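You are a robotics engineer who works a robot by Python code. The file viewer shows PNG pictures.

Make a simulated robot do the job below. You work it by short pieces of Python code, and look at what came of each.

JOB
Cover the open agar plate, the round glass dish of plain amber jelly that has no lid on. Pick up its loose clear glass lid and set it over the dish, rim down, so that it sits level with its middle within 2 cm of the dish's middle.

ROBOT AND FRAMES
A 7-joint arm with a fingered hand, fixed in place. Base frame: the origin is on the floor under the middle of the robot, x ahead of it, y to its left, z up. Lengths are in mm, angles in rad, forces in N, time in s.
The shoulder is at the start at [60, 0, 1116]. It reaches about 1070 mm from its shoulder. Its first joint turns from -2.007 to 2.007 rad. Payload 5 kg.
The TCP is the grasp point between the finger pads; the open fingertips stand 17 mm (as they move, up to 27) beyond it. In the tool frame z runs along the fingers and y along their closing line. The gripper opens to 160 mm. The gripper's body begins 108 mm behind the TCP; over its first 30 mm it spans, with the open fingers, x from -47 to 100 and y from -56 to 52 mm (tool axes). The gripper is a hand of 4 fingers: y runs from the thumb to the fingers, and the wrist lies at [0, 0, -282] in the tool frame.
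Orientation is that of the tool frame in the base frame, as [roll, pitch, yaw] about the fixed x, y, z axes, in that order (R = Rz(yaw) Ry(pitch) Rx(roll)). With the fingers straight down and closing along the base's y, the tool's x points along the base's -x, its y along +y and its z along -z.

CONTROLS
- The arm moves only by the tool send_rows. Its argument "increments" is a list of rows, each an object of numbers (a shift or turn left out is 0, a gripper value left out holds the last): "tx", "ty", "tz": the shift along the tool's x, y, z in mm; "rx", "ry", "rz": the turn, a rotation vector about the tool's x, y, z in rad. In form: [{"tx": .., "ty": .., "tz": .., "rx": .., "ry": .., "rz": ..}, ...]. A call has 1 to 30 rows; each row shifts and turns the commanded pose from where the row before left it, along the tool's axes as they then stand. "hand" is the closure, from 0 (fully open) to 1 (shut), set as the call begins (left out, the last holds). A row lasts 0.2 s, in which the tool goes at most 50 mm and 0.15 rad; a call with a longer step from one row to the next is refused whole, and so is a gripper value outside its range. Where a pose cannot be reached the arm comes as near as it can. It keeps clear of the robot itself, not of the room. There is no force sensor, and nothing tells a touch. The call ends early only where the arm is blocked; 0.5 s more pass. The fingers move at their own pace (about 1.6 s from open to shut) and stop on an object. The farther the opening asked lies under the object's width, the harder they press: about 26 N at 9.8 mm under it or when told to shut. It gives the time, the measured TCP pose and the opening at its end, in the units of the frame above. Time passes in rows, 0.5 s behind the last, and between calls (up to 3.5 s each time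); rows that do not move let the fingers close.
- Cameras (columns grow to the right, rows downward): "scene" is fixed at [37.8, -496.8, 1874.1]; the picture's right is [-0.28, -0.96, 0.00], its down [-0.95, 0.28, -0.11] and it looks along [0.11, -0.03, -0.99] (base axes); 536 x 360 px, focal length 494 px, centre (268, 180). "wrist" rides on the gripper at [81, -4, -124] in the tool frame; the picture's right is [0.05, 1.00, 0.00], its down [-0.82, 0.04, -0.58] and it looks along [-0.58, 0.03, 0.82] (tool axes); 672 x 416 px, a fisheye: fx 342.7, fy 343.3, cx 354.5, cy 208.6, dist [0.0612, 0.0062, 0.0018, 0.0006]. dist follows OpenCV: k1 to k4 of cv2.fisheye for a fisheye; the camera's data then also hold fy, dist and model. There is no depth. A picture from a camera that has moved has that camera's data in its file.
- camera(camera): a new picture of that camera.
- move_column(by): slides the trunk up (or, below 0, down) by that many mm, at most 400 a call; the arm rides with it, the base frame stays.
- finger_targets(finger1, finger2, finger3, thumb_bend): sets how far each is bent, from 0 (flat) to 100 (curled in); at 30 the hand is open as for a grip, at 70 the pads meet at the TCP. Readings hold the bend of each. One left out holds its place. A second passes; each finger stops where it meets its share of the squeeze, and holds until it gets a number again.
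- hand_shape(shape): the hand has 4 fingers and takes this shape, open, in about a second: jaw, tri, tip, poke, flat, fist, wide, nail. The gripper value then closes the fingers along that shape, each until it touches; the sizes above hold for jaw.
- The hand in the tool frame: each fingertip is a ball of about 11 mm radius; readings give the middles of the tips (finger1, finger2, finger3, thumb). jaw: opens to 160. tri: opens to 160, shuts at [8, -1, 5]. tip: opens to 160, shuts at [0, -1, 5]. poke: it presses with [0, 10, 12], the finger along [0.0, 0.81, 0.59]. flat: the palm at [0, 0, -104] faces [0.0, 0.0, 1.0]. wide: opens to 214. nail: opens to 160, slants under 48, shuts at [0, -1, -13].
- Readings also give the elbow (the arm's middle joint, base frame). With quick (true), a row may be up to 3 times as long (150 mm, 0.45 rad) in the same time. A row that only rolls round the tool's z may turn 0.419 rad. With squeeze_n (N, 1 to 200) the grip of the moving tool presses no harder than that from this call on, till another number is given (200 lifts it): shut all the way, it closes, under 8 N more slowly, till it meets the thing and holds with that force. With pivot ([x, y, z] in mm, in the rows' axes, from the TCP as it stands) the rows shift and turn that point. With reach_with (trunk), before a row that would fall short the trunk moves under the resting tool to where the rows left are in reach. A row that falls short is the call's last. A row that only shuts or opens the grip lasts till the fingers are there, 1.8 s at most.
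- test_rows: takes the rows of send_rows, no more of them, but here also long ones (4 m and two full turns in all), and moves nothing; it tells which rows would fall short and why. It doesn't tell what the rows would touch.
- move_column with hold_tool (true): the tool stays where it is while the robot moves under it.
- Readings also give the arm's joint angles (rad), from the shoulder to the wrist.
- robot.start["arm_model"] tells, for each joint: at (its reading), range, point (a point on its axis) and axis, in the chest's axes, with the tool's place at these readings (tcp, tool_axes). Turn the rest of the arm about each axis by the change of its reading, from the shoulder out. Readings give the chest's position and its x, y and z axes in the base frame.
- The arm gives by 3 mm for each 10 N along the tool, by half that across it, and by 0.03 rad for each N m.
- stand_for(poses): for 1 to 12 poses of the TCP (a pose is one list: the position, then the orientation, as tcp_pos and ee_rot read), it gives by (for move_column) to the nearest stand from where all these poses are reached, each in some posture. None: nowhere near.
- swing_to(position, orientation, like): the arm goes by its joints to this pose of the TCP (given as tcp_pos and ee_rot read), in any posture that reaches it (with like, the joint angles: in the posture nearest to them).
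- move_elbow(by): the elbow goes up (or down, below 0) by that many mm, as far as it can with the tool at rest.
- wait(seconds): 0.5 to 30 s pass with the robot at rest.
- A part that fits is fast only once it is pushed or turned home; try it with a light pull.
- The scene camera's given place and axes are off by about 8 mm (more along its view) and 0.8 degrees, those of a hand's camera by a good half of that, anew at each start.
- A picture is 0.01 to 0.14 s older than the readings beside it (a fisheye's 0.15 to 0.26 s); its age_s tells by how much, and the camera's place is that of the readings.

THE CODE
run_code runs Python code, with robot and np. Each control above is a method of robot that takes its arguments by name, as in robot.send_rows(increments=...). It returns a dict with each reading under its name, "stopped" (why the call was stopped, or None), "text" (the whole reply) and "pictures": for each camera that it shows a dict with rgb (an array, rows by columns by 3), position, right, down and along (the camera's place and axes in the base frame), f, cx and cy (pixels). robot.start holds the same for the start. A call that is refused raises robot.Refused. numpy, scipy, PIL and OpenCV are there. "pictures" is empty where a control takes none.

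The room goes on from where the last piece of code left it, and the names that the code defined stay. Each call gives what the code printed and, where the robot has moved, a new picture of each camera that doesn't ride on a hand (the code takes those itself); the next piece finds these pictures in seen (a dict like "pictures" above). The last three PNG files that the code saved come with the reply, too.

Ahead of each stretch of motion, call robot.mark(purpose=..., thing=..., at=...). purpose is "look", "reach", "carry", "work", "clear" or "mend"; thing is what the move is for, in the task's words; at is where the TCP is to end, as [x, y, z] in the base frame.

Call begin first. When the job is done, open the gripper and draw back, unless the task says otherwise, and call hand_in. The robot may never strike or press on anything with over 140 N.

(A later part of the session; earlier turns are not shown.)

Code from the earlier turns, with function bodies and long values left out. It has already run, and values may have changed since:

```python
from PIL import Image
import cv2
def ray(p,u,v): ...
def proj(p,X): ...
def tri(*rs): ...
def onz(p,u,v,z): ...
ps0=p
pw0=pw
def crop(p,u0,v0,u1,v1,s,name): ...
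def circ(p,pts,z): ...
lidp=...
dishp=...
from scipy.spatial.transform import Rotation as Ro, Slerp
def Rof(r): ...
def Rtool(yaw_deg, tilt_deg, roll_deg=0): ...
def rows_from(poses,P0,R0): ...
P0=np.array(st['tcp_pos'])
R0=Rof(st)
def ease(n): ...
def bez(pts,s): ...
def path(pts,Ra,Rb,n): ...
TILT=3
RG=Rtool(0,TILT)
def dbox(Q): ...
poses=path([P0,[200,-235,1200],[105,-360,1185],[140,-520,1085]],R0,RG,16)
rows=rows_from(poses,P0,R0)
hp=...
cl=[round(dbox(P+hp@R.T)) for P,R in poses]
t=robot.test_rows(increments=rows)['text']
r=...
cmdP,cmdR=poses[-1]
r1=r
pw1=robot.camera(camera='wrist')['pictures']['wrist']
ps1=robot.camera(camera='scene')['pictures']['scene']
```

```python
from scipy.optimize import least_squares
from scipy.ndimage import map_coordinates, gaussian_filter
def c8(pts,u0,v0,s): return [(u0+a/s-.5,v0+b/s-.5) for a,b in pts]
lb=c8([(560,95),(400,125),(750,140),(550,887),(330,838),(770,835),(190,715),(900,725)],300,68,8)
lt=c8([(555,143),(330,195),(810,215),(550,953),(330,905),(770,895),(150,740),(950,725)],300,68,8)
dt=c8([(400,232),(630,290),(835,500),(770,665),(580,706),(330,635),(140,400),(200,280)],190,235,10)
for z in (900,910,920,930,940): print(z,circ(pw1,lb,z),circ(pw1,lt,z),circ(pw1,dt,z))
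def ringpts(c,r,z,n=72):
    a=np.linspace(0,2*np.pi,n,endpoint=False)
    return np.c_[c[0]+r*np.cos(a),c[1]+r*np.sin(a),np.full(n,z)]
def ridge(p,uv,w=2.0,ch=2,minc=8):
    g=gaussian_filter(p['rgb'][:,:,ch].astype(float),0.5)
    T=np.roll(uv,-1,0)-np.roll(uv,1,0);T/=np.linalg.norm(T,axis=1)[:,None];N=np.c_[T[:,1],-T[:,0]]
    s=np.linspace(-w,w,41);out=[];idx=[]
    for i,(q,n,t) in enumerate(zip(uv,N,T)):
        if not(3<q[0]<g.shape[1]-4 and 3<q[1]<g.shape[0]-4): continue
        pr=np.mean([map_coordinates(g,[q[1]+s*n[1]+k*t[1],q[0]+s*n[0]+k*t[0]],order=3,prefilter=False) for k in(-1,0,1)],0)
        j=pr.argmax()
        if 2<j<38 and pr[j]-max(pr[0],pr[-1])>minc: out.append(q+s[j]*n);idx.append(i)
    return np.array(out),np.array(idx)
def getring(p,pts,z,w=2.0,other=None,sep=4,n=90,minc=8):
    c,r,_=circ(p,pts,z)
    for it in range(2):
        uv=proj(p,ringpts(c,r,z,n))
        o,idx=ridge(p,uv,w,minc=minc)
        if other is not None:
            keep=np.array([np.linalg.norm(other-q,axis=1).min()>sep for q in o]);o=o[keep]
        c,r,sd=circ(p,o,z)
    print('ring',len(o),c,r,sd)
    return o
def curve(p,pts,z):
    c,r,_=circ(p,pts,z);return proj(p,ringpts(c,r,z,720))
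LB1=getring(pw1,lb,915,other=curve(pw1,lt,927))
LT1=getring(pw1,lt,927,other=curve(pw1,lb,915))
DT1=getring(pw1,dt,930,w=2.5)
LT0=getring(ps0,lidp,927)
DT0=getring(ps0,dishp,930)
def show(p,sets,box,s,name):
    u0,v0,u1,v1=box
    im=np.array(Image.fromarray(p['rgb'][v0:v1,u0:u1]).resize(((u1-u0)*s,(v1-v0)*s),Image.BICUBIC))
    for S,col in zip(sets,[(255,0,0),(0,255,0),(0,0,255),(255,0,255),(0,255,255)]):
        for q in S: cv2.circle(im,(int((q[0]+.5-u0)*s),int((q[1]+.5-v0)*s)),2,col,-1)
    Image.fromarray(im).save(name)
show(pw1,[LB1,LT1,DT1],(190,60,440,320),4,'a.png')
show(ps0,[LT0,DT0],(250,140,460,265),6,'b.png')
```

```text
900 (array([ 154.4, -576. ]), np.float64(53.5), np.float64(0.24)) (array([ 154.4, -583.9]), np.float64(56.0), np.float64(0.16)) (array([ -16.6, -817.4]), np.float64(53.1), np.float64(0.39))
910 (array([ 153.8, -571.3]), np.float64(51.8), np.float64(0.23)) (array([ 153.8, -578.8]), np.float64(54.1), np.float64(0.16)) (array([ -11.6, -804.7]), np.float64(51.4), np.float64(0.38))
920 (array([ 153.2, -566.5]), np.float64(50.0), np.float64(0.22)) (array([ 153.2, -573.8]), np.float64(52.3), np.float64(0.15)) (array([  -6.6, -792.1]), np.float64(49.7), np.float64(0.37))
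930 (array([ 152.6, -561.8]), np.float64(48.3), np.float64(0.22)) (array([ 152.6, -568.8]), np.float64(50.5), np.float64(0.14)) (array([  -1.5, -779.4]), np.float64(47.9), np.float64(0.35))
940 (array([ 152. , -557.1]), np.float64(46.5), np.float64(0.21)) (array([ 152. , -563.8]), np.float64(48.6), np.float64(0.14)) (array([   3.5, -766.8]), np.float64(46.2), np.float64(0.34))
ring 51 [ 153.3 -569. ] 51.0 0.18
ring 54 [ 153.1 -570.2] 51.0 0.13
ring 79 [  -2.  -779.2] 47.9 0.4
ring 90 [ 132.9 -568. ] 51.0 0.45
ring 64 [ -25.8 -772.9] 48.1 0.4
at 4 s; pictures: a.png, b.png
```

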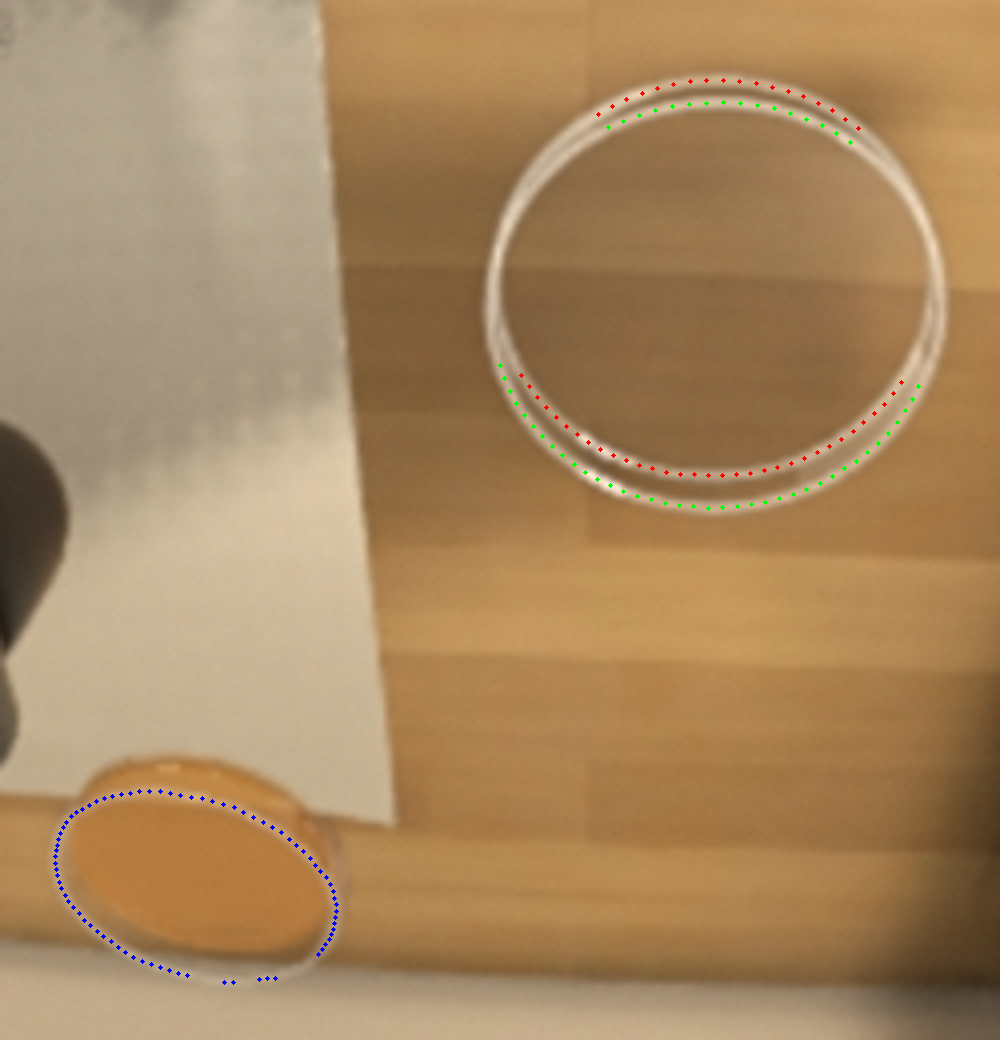

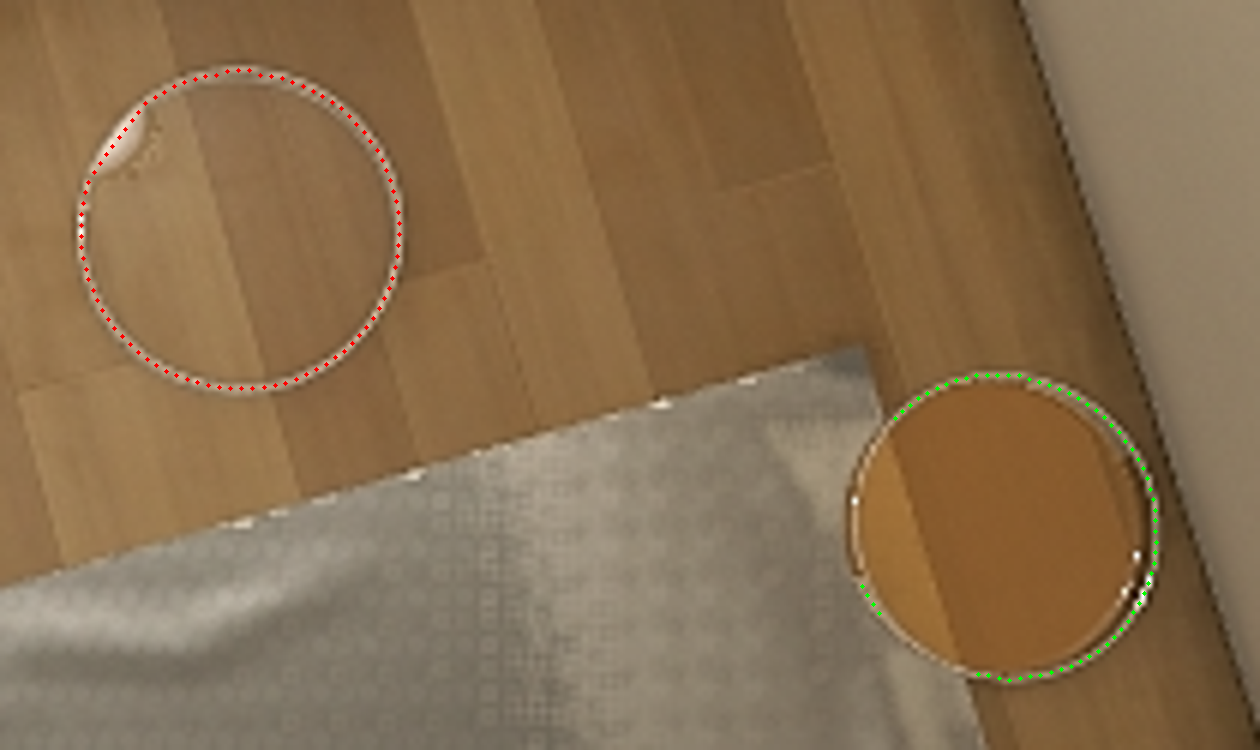

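```python
def go(poses,**kw):
    global cmdP,cmdR
    rows=rows_from(poses,cmdP,cmdR)
    r=robot.send_rows(increments=rows,**kw)
    cmdP,cmdR=np.array(poses[-1][0],float),poses[-1][1]
    print(r['text'])
    return r
robot.mark(purpose='reach',thing='clear glass lid',at=[153,-568,932])
r2=go(path([cmdP,[152,-565,1045],[153,-568,985]],cmdR,RG,5))
pw2=robot.camera(camera='wrist')['pictures']['wrist']
ps2=robot.camera(camera='scene')['pictures']['scene']
Image.fromarray(pw2['rgb']).resize((1344,832),Image.BICUBIC).save('w.png')
```

```text
clock: 5.2
tcp_pos: [150.7, -567.0, 984.6]
ee_rot: [3.14, 0.053, 1.568]
gripper_width: 135.2
shape: jaw
bend: [36.0, 36.0, 36.0, 37.0]
fingertips: [[30.0, 78.0, 6.6], [0.2, 78.0, 7.2], [-29.5, 77.8, 6.9], [-0.4, -80.5, 4.2]]
joint angles: [1.203, 0.476, -0.265, 1.679, -0.162, 1.117, -1.817]
elbow: [126.4, -202.6, 1442.1]
joints allow a turn about the tool's z of: [6.283, -1.396]
trunk travel left (down, up): [-725.0, 265.0]
chest position: [-1.8, -0.5, 1116.8]
chest axes: [[1.0, 0.0, 0.0], [0.0, 1.0, 0.0001], [0.0, -0.0001, 1.0]]
at 5 s; pictures: scene, w.png
```

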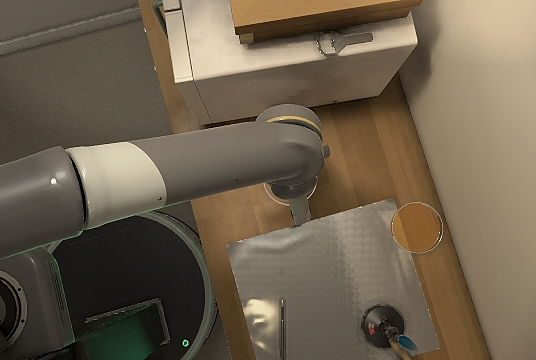

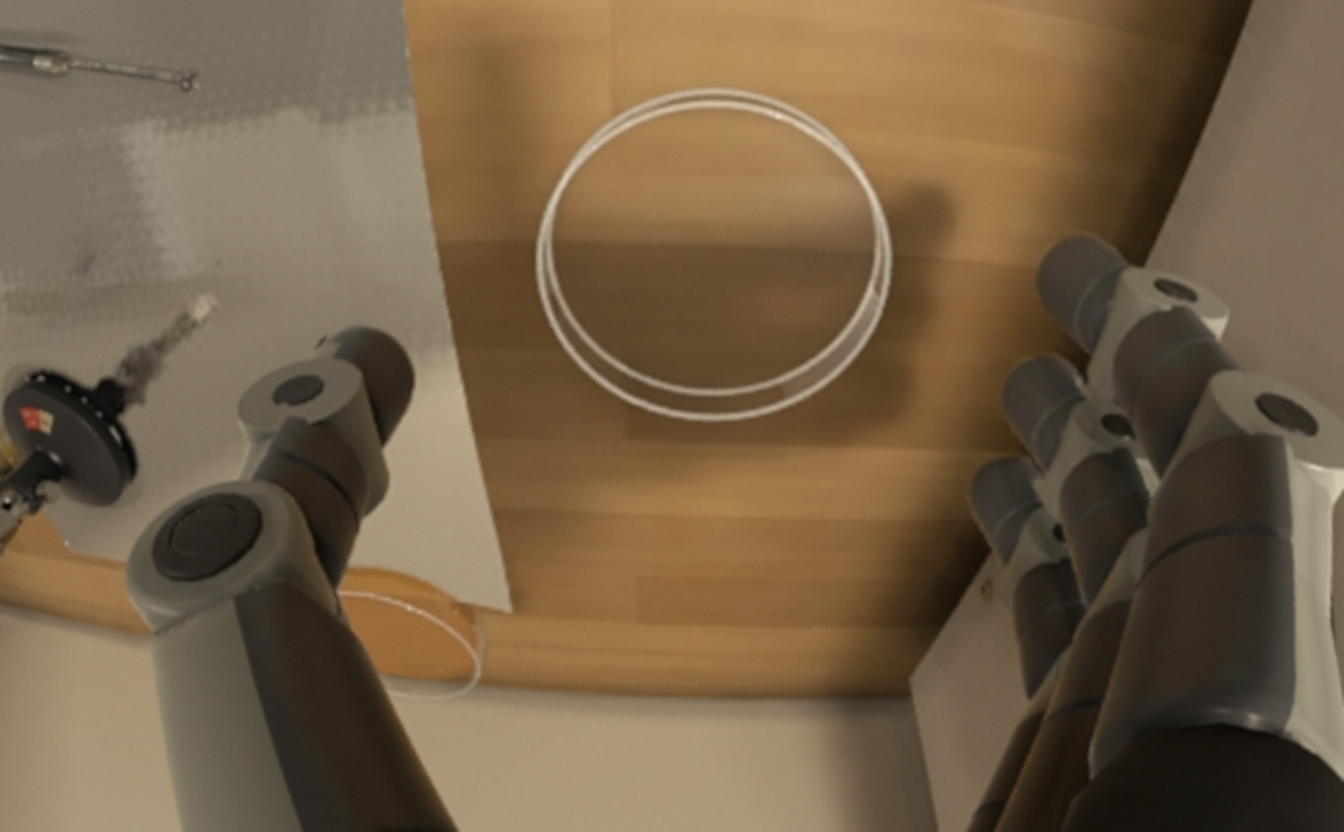

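```python
def getring3(p,c,r,z,w=2.5,other=None,sep=4,n=120,minc=8,mask=None):
    for it in range(3):
        uv=proj(p,ringpts(c,r,z,n))
        o,idx=ridge(p,uv,w,minc=minc)
        if other is not None:
            o=o[np.array([np.linalg.norm(other-q,axis=1).min()>sep for q in o])]
        if mask is not None: o=o[np.array([mask(q) for q in o])]
        c,r,sd=circ(p,o,z)
    print('ring',len(o),c,r,sd)
    return o
h=lambda pts:[(a/2-.5,b/2-.5) for a,b in pts]
lb2=h([(715,92),(715,393),(552,270),(876,270),(610,360),(820,362)])
lt2=h([(715,104),(715,417),(540,270),(888,270),(610,382),(820,385)])
print(circ(pw2,lb2,914),circ(pw2,lt2,927))
c,r_,_=circ(pw2,lb2,914); LB2=getring3(pw2,c,r_,914,other=curve(pw2,lt2,927))
c,r_,_=circ(pw2,lt2,927); LT2=getring3(pw2,c,r_,927,other=curve(pw2,lb2,914))
show(pw2,[LB2,LT2],(255,35,460,220),5,'a.png')
a=pw2['rgb'][35:220,255:460].astype(float)
a=np.clip((a-np.array([90,60,30]))*2.2,0,255).astype(np.uint8)
Image.fromarray(a).resize((1230,1110),Image.BICUBIC).save('b.png')
crop(pw2,150,150,260,260,8,'c.png')
```

```text
(array([ 152.3, -570.1]), np.float64(50.4), np.float64(0.41)) (array([ 152.3, -569.9]), np.float64(50.1), np.float64(0.44))
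ring 83 [ 152.  -569.7] 50.3 0.07
ring 89 [ 151.9 -570.3] 50.2 0.06
at 5 s; pictures: a.png, b.png, c.png
```

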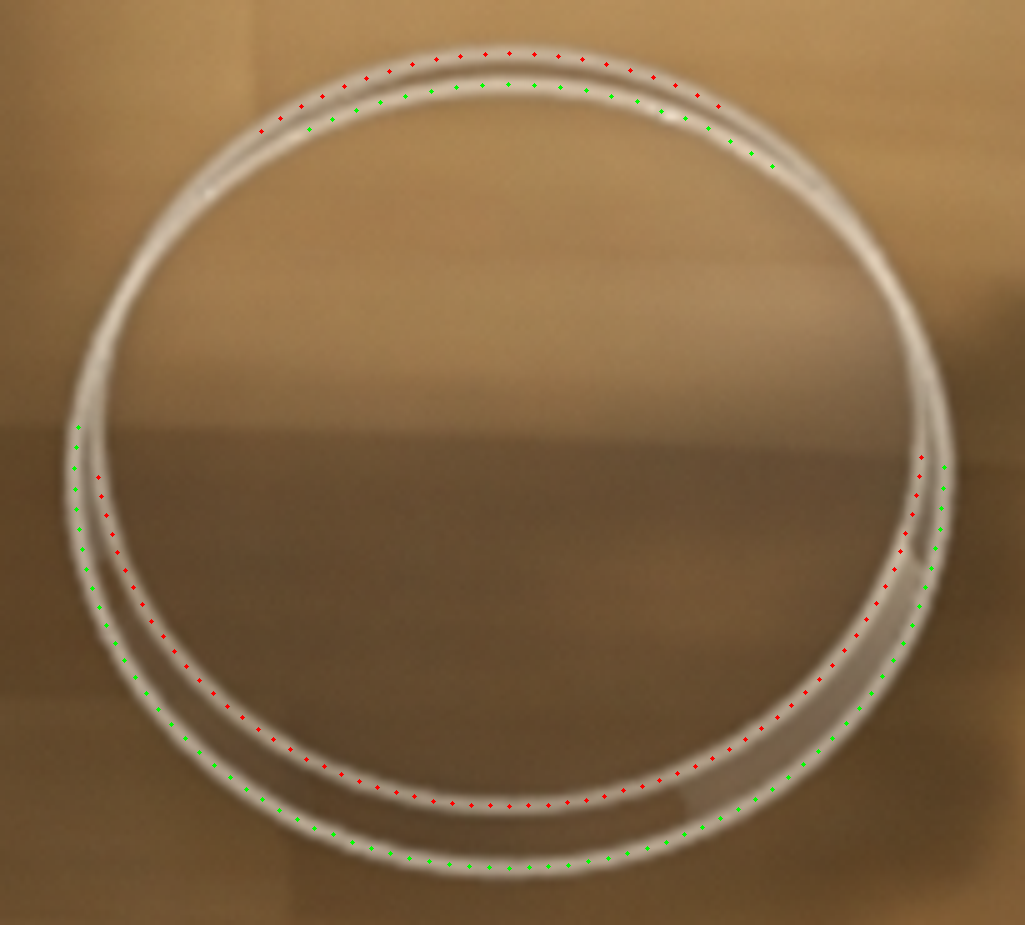

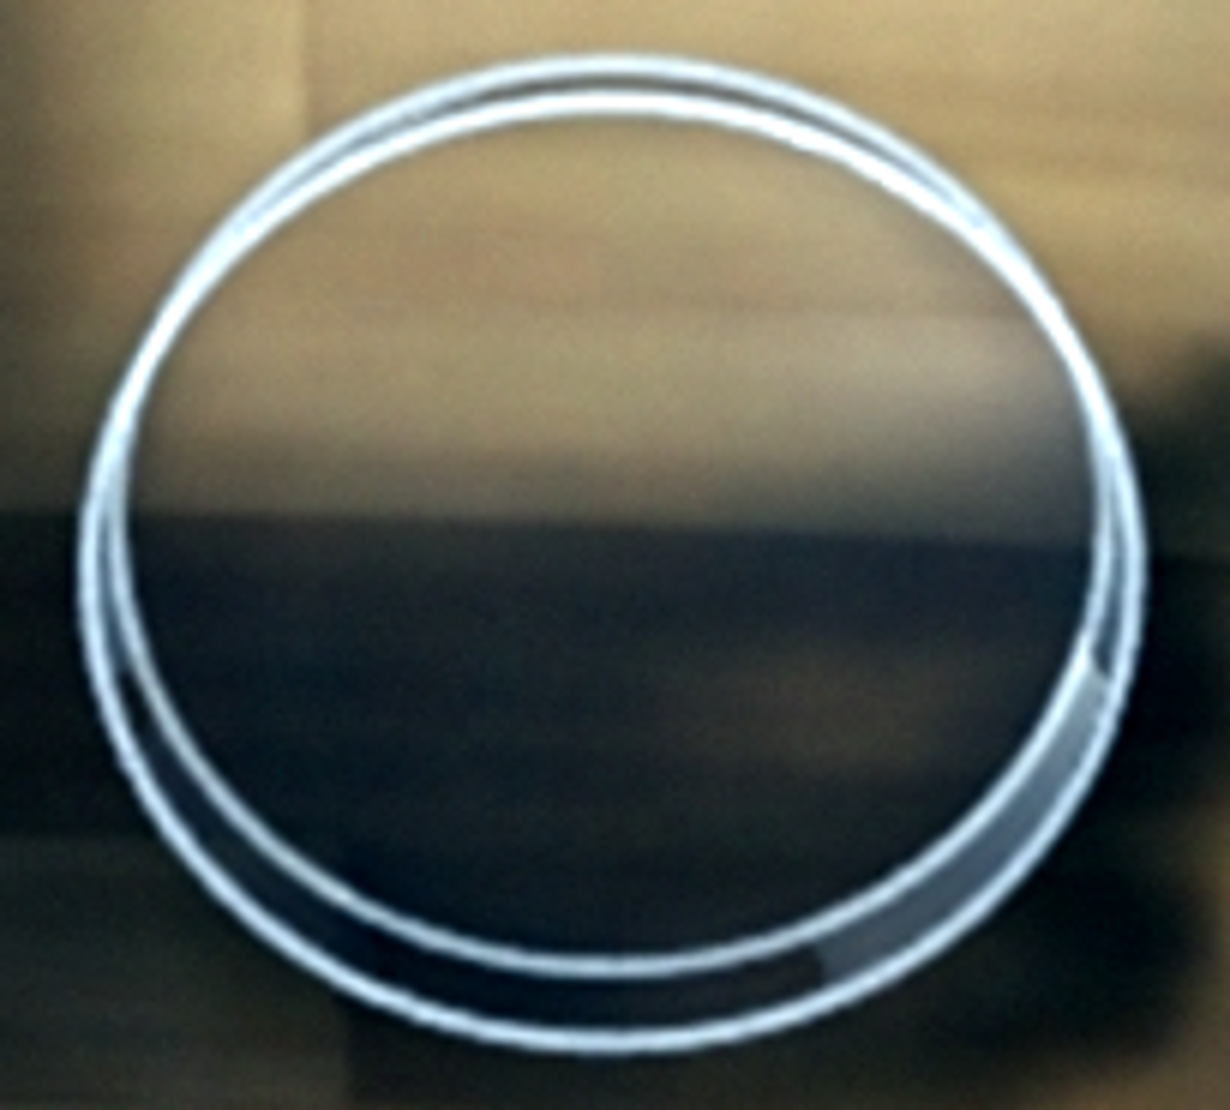

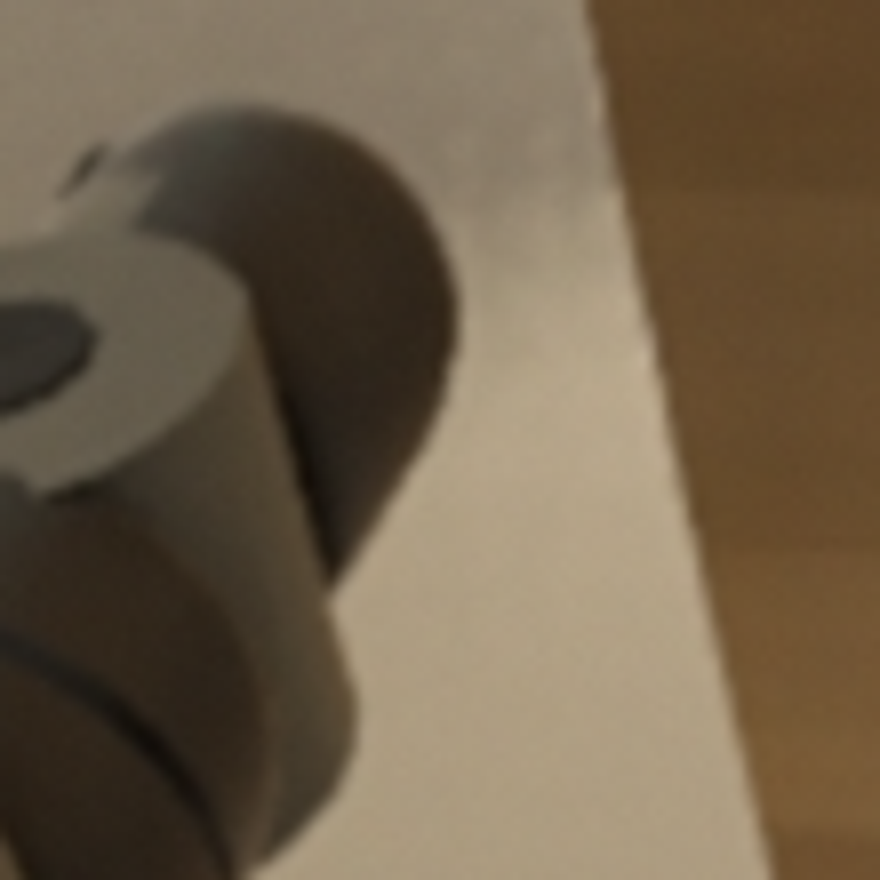

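```python
def tipcircle(p,r,tip,rad=11,n=60):
    C=np.array(r['tcp_pos'])+Rof(r)@np.array(tip)
    d=C-p['position'];L=np.linalg.norm(d);d/=L
    e1=np.cross(d,[0,0,1.]);e1/=np.linalg.norm(e1);e2=np.cross(d,e1)
    a=np.linspace(0,2*np.pi,n,endpoint=False);al=np.arcsin(rad/L)
    return proj(p,p['position']+100*(np.cos(al)*d+np.sin(al)*(np.cos(a)[:,None]*e1+np.sin(a)[:,None]*e2)))
show(pw2,[tipcircle(pw2,r2,t) for t in r2['fingertips']],(470,100,610,290),6,'a.png')
show(pw2,[tipcircle(pw2,r2,r2['fingertips'][3])],(130,140,230,240),8,'b.png')
Image.fromarray(ps2['rgb']).resize((1608,1080),Image.BICUBIC).save('s.png')
print(Rof(r2).T@(pw2['position']-r2['tcp_pos']),Rof(r1).T@(pw1['position']-r1['tcp_pos']))
```

```text
[  79.23818154   -3.84234046 -123.87787133] [  80.97691958   -4.17708171 -124.68785219]
at 5 s; pictures: a.png, b.png, s.png
```

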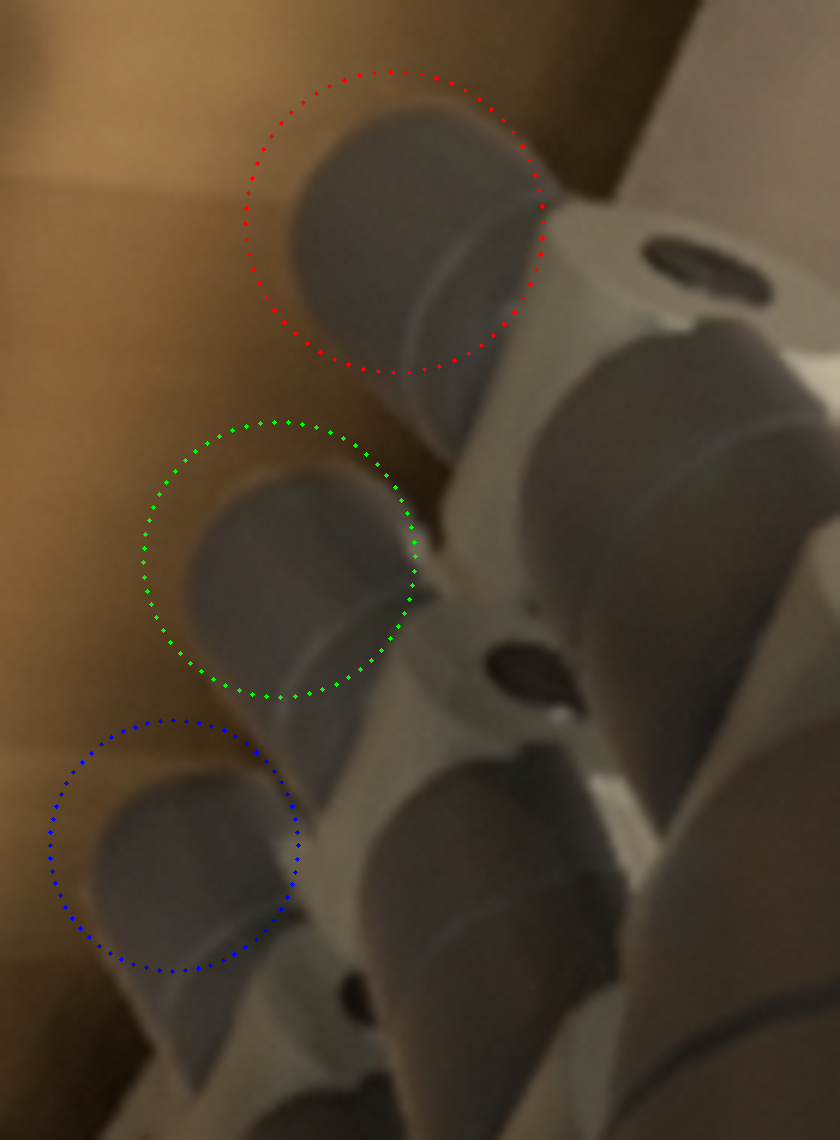

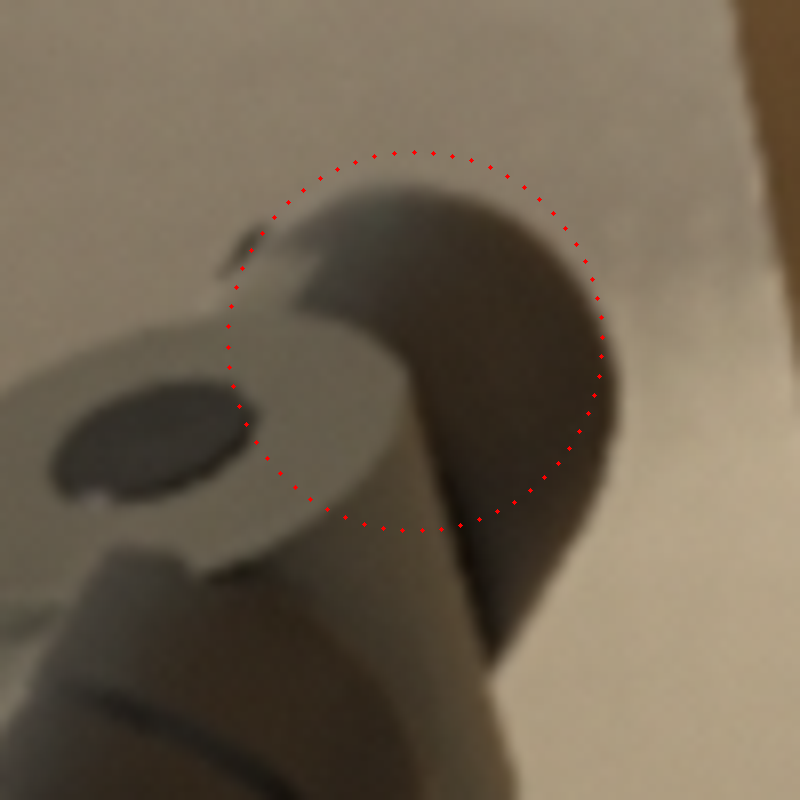

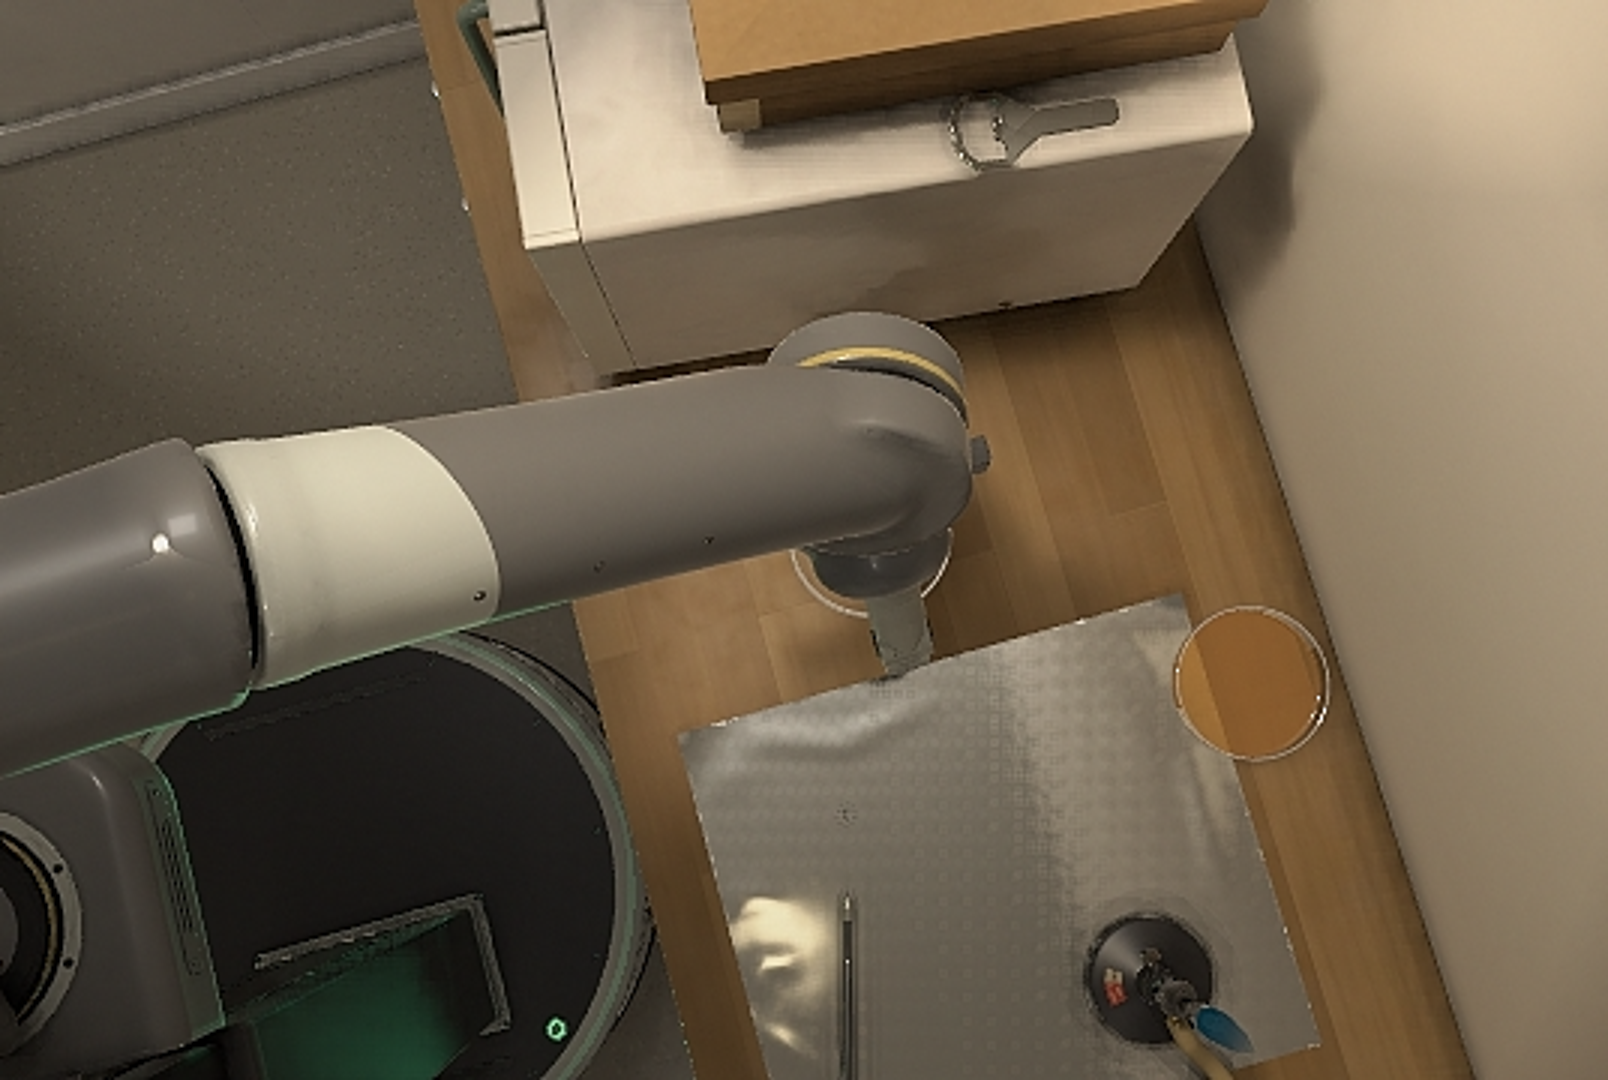

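```python
def adj(p,dt,dr):
    # errors in the camera's own axes
    A=np.array([p['right'],p['down'],p['along']],float).T
    U,_,Vt=np.linalg.svd(A);A=U@Vt
    B=A@Ro.from_rotvec(dr).as_matrix()
    q=dict(p);q['position']=np.array(p['position'])+A@dt;q['right'],q['down'],q['along']=B.T
    return q
def rays(p,uv):
    uv=np.asarray(uv,float)
    if p.get('model')=='fisheye':
        K=np.array([[p['f'],0,p['cx']],[0,p['fy'],p['cy']],[0,0,1.]])
        xy=cv2.fisheye.undistortPoints(uv[None],K,np.array(p['dist'],float))[0]
    else: xy=(uv-[p['cx'],p['cy']])/p['f']
    return np.array(p['along'])+xy[:,:1]*np.array(p['right'])+xy[:,1:]*np.array(p['down'])
def ringres(p,uv,c,r,z):
    d=rays(p,uv);P=p['position']+d*((z-p['position'][2])/d[:,2])[:,None]
    v=P[:,:2]-c;L=np.linalg.norm(v,axis=1);Q=np.c_[c+v/L[:,None]*r,np.full(len(v),z)]
    T=np.c_[-v[:,1]/L,v[:,0]/L,0*L]
    a=proj(p,Q);t=proj(p,Q+T*0.1)-a;t/=np.linalg.norm(t,axis=1)[:,None]
    e=uv-a
    return e[:,0]*t[:,1]-e[:,1]*t[:,0]
dt2=h([(350,595),(400,602),(450,628),(478,665),(462,690),(420,697)])
c,r_,_=circ(pw2,dt2,924);print(c,r_)
DT2=getring3(pw2,c,r_,924,w=2.5,mask=lambda q:(q[0]-174)>(q[1]-300)*0.5,minc=5)
crop(pw2,160,275,270,360,10,'a.png');crop(pw1,260,20,400,290,4,'b.png');crop(pw2,230,0,400,340,4,'c.png')
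show(pw2,[DT2],(160,275,270,360),10,'a.png')
```

```text
[  -5.6 -785.7] 48.1
ring 55 [  -7.1 -786.7] 49.2 0.25
at 5 s; pictures: b.png, c.png, a.png
```

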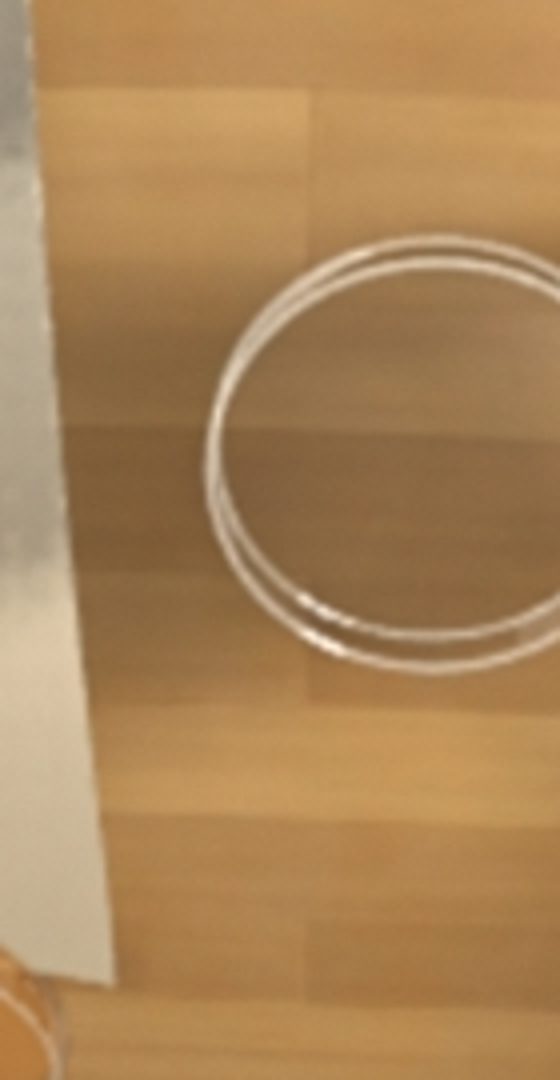

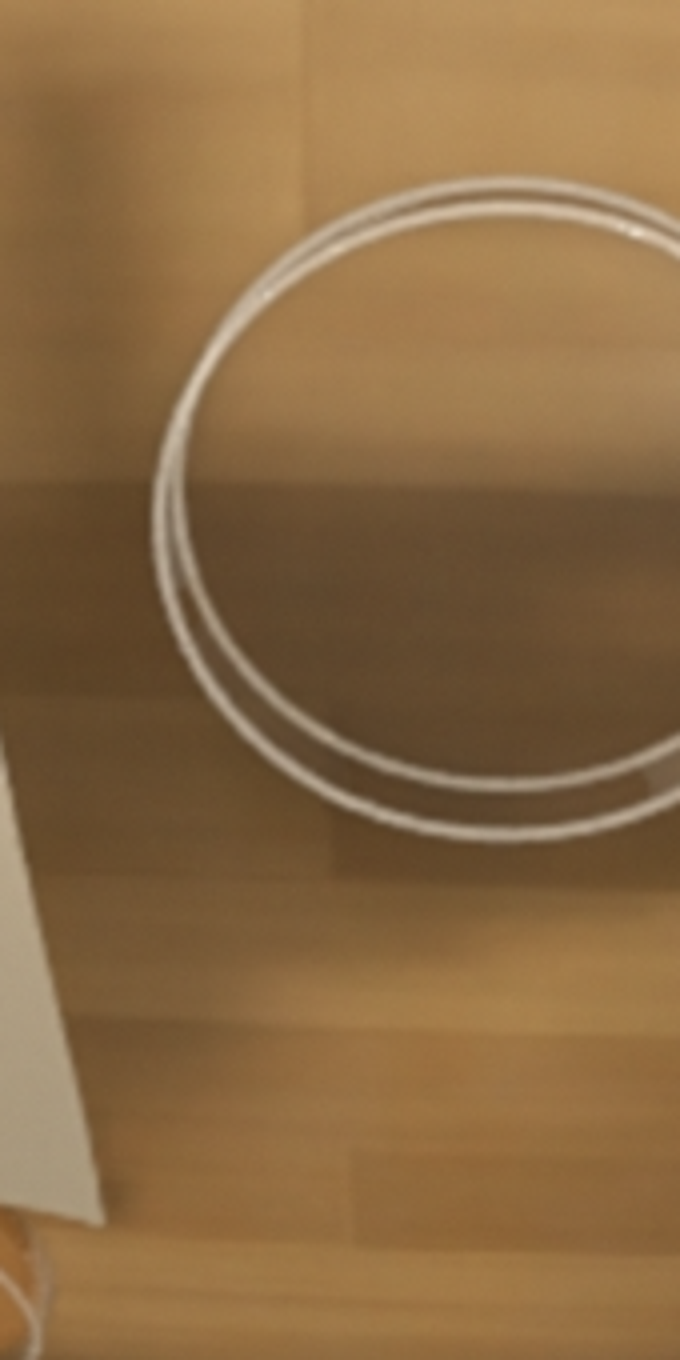

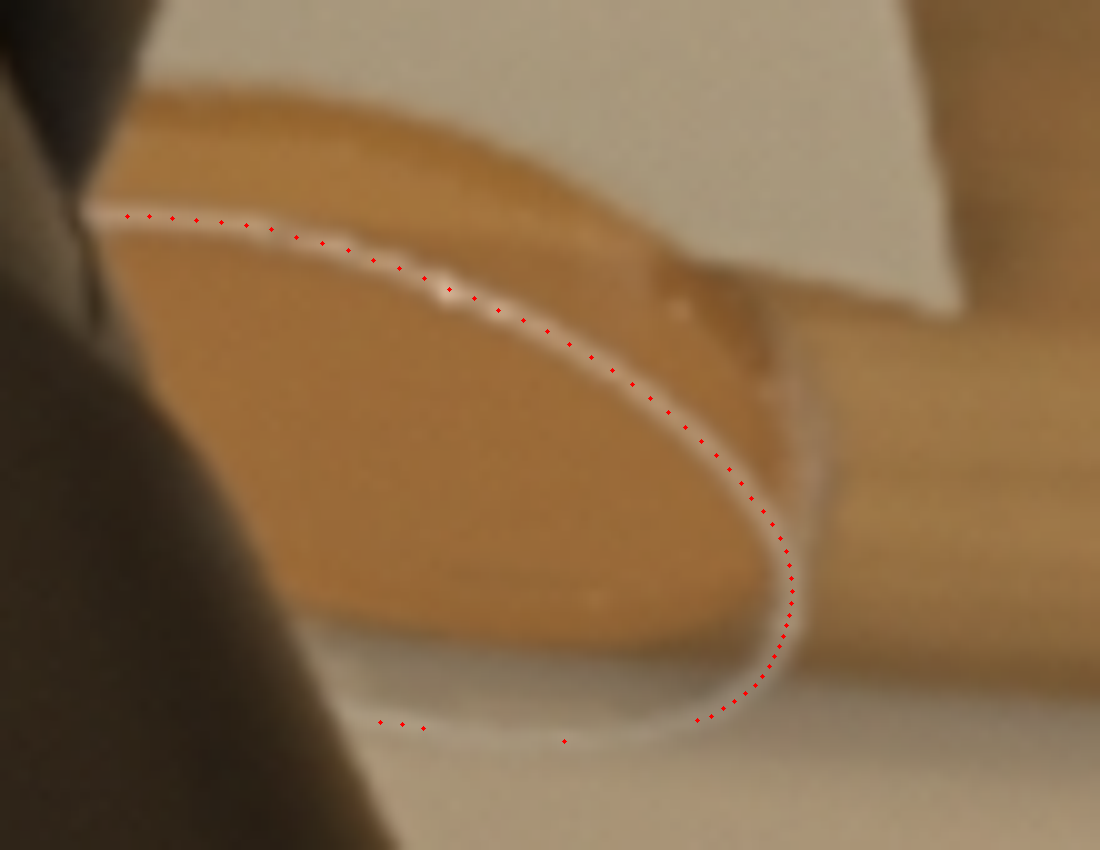

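```python
b1=lambda a,b:(260+a/4-.5,20+b/4-.5); b2=lambda a,b:(230+a/4-.5,b/4-.5); s3=lambda a,b:(a/3-.5,b/3-.5)
s6=lambda a,b:(250+a/6-.5,140+b/6-.5)
feat=[ # (on bench?, {cam:uv})
 (1,{'w1':b1(116,988),'w2':(160+96.5-.5,275+31.9-.5),'s':s6(864,345)}),
 (1,{'w1':b1(304,706),'w2':b2(331,878),'s':s6(490,262)}),
 (1,{'w1':b1(306,1001),'w2':b2(356,1243),'s':s6(835,167)}),
 (1,{'w1':b1(305,921),'w2':b2(352,1150)}),
 (1,{'w1':b1(309,90),'s':s6(20,392)}),
 (0,{'w1':(934/2-.5,507/2-.5),'w2':(987/2-.5,590/2-.5),'s':s3(1006,304)}),
 (0,{'w1':(884/2-.5,590/2-.5),'w2':(909/2-.5,682/2-.5),'s':s3(1138,288)}),
 (0,{'w1':(1128/2-.5,2/2-.5),'w0':(457/2-.5,33/2-.5),'s':(150+48.5-.5,50+75.5-.5)}),
 (0,{'w0':(105/2-.5,155/2-.5),'s':(150+25.2-.5,50+33-.5)}),
 (0,{'w0':(27/2-.5,155/2-.5),'s':(150+43.6-.5,50+30.5-.5)}),
]
W={'w0':pw0,'w1':pw1,'w2':pw2}
rings=[('w1',LB1,'lb',.2),('w1',LT1,'lt',.2),('w2',LB2,'lb',.2),('w2',LT2,'lt',.2),('w1',DT1,'d',.35),('w2',DT2,'d',.35),('s',LT0,'lm',.4),('s',DT0,'d',.3)]
# fingertip ball middles as seen in the hand picture
tipobs=[(470+428/6-.5,100+245/6-.5),(470+312/6-.5,100+592/6-.5),(470+203/6-.5,100+882/6-.5),(130+425/8-.5,140+378/8-.5)]
tipX=np.array(r2['tcp_pos'])+np.array(r2['fingertips'])@Rof(r2).T
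def unpack(x):
    cams={'s':adj(ps0,x[0:3],x[3:6])}
    keys=list(W)
    for i,k in enumerate(keys): cams[k]=adj(W[k],x[6:9]+x[21+6*i:24+6*i],x[9:12]+x[24+6*i:27+6*i])
    return cams,21+6*len(keys)
def res(x):
    cams,o=unpack(x)
    zb,lx,ly,lr,lh,dx,dy,dr_,dh=x[12:21]
    R=[x[0:2]/6,x[2:3]/10,x[3:6]/0.012,x[6:9]/3,x[9:12]/0.006]
    for i in range(len(W)): R+=[x[21+6*i:24+6*i]/0.5,x[24+6*i:27+6*i]/0.002]
    for k,uv,t,s in rings:
        c,r,z={'lb':([lx,ly],lr,zb+1),'lt':([lx,ly],lr,zb+lh),'lm':([lx,ly],lr,zb+lh*.6),'d':([dx,dy],dr_,zb+dh)}[t]
        R.append(ringres(cams[k],uv,np.array(c),r,z)/s/2)
    for i,(onb,ob) in enumerate(feat):
        X=x[o+3*i:o+3*i+3]
        if onb: R.append([(X[2]-zb)/.5])
        for k,uv in ob.items(): R.append((proj(cams[k],X)[0]-uv)/(0.7 if onb else 1.5))
    R.append(((proj(cams['w2'],tipX)-tipobs)/2.5).ravel())
    return np.concatenate(R)
def solve():
    allc=dict(W,s=ps0)
    x0=np.r_[np.zeros(12),[907,152,-572,52,14,-6,-786,49,17],np.zeros(6*len(W)),np.concatenate([tri(*[ray(allc[k],*uv) for k,uv in ob.items()])[0] for _,ob in feat])]
    s=least_squares(res,x0,loss='soft_l1',x_scale='jac')
    cov=np.linalg.inv(s.jac.T@s.jac);sd=np.sqrt(np.diag(cov))
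    np.set_printoptions(suppress=True,precision=3,linewidth=150)
    print('cost',s.cost,len(s.fun));print('scene',s.x[:6]);print('wrist',s.x[6:12],sd[6:12])
    print('zb,lx,ly,lr,lh,dx,dy,dr,dh',s.x[12:21].round(1),sd[12:21].round(1))
    cams,o=unpack(s.x);print(s.x[21:o].reshape(-1,6));print(s.x[o:].reshape(-1,3).round(1))
    return s.x,cams
X,cams=solve()
print([onz(cams['s'],u/3-.5,v/3-.5,X[12]).round() for u,v in((1200,235),(1478,1078),(1148,978))])
```

```text
cost 67.70284149798513 660
scene [ 1.534 -1.751 -7.909  0.014 -0.002 -0.014]
wrist [-0.899 -2.925  2.316 -0.002 -0.005  0.005] [0.97  0.84  1.338 0.002 0.004 0.004]
zb,lx,ly,lr,lh,dx,dy,dr,dh [ 900.8  150.7 -573.7   52.6   15.2   -9.2 -783.7   48.8   21.3] [1.8 0.7 1.2 0.3 0.1 1.5 2.7 0.3 0.8]
[[ 0.053 -0.033 -0.006  0.     0.     0.   ]
 [-0.382 -0.002  0.17   0.    -0.001  0.   ]
 [ 0.255 -0.024 -0.106 -0.001  0.    -0.   ]]
[[  57.9 -768.3  901. ]
 [ 120.1 -650.7  900.7]
 [ 121.  -771.2  900.7]
 [ 121.4 -733.2  900.8]
 [ 119.1 -488.5  900.8]
 [ 271.6 -700.   933.1]
 [ 262.  -789.1  924.4]
 [ 299.8 -428.5  925.1]
 [ 300.5 -428.5 1178.8]
 [ 297.3 -455.6 1178.7]]
[array([ 291., -848.,  901.]), array([-288., -852.,  901.]), array([-172., -668.,  901.])]
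at 5 s; pictures: none, as the robot has not moved
```

```python
for tilt in (2,3,4,5):
    R=Rtool(0,tilt,-1.2)
    for dy in (-785,-791):
        r=robot.test_rows(increments=rows_from([([153,-575,920],R),([153,-575,965],R),([60,-700,970],R),([-8,dy,962],R),([-8,dy,927],R)],cmdP,cmdR))
        print(tilt,dy,r['text'].split('\n')[0])
```

```text
2 -785 would fall short: row 4 (row 4: the arm is stretched; short by 5.0 mm and 0.0 rad; another posture of the arm reaches the last pose; with reach_with the robot looks for a place from which the rows are in reach)
2 -791 would fall short: row 4, 5 (row 4: the arm is stretched; short by 12.0 mm and 0.0 rad; the last pose is in reach with the trunk moved by 50.0 mm; with reach_with the robot looks for a place from which the rows are in reach)
3 -785 every row is in reach
3 -791 would fall short: row 4 (row 4: the arm is stretched; short by 6.0 mm and 0.0 rad; another posture of the arm reaches the last pose; with reach_with the robot looks for a place from which the rows are in reach)
4 -785 every row is in reach
4 -791 every row is in reach
5 -785 every row is in reach
5 -791 every row is in reach
at 5 s; pictures: scene
```

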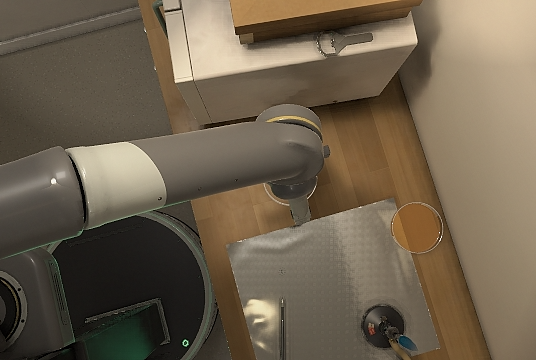

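```python
RG=Rtool(0,4,-1.2)
robot.mark(purpose='reach',thing='clear glass lid',at=[153,-574,920])
r3=go(path([cmdP,[153.5,-574.5,960],[153.5,-574.5,926]],cmdR,RG,5),hand=0.22)
pw3=robot.camera(camera='wrist')['pictures']['wrist']
Image.fromarray(pw3['rgb']).resize((1344,832),Image.BICUBIC).save('w.png')
q=adj(pw3,X[6:9],X[9:12])
show(pw3,[proj(q,ringpts(X[13:15],X[15],X[12]+1)),proj(q,ringpts(X[13:15],X[15],X[12]+X[16]))],(130,20,600,330),3,'a.png')
```

```text
clock: 6.6
tcp_pos: [151.8, -574.7, 925.9]
ee_rot: [3.124, 0.069, 1.567]
gripper_width: 124.8
shape: jaw
bend: [39.0, 39.0, 39.0, 39.0]
fingertips: [[30.5, 72.6, 7.1], [-0.4, 72.9, 7.3], [-29.8, 73.0, 7.1], [0.0, -74.2, 3.6]]
joint angles: [1.232, 0.553, -0.239, 1.721, -0.07, 0.951, -1.803]
elbow: [128.9, -225.0, 1426.6]
joints allow a turn about the tool's z of: [6.283, -1.571]
trunk travel left (down, up): [-725.0, 265.0]
chest position: [-1.9, -0.6, 1116.8]
chest axes: [[1.0, 0.0, 0.0001], [0.0, 1.0, 0.0002], [-0.0001, -0.0002, 1.0]]
at 7 s; pictures: scene, w.png, a.png
```

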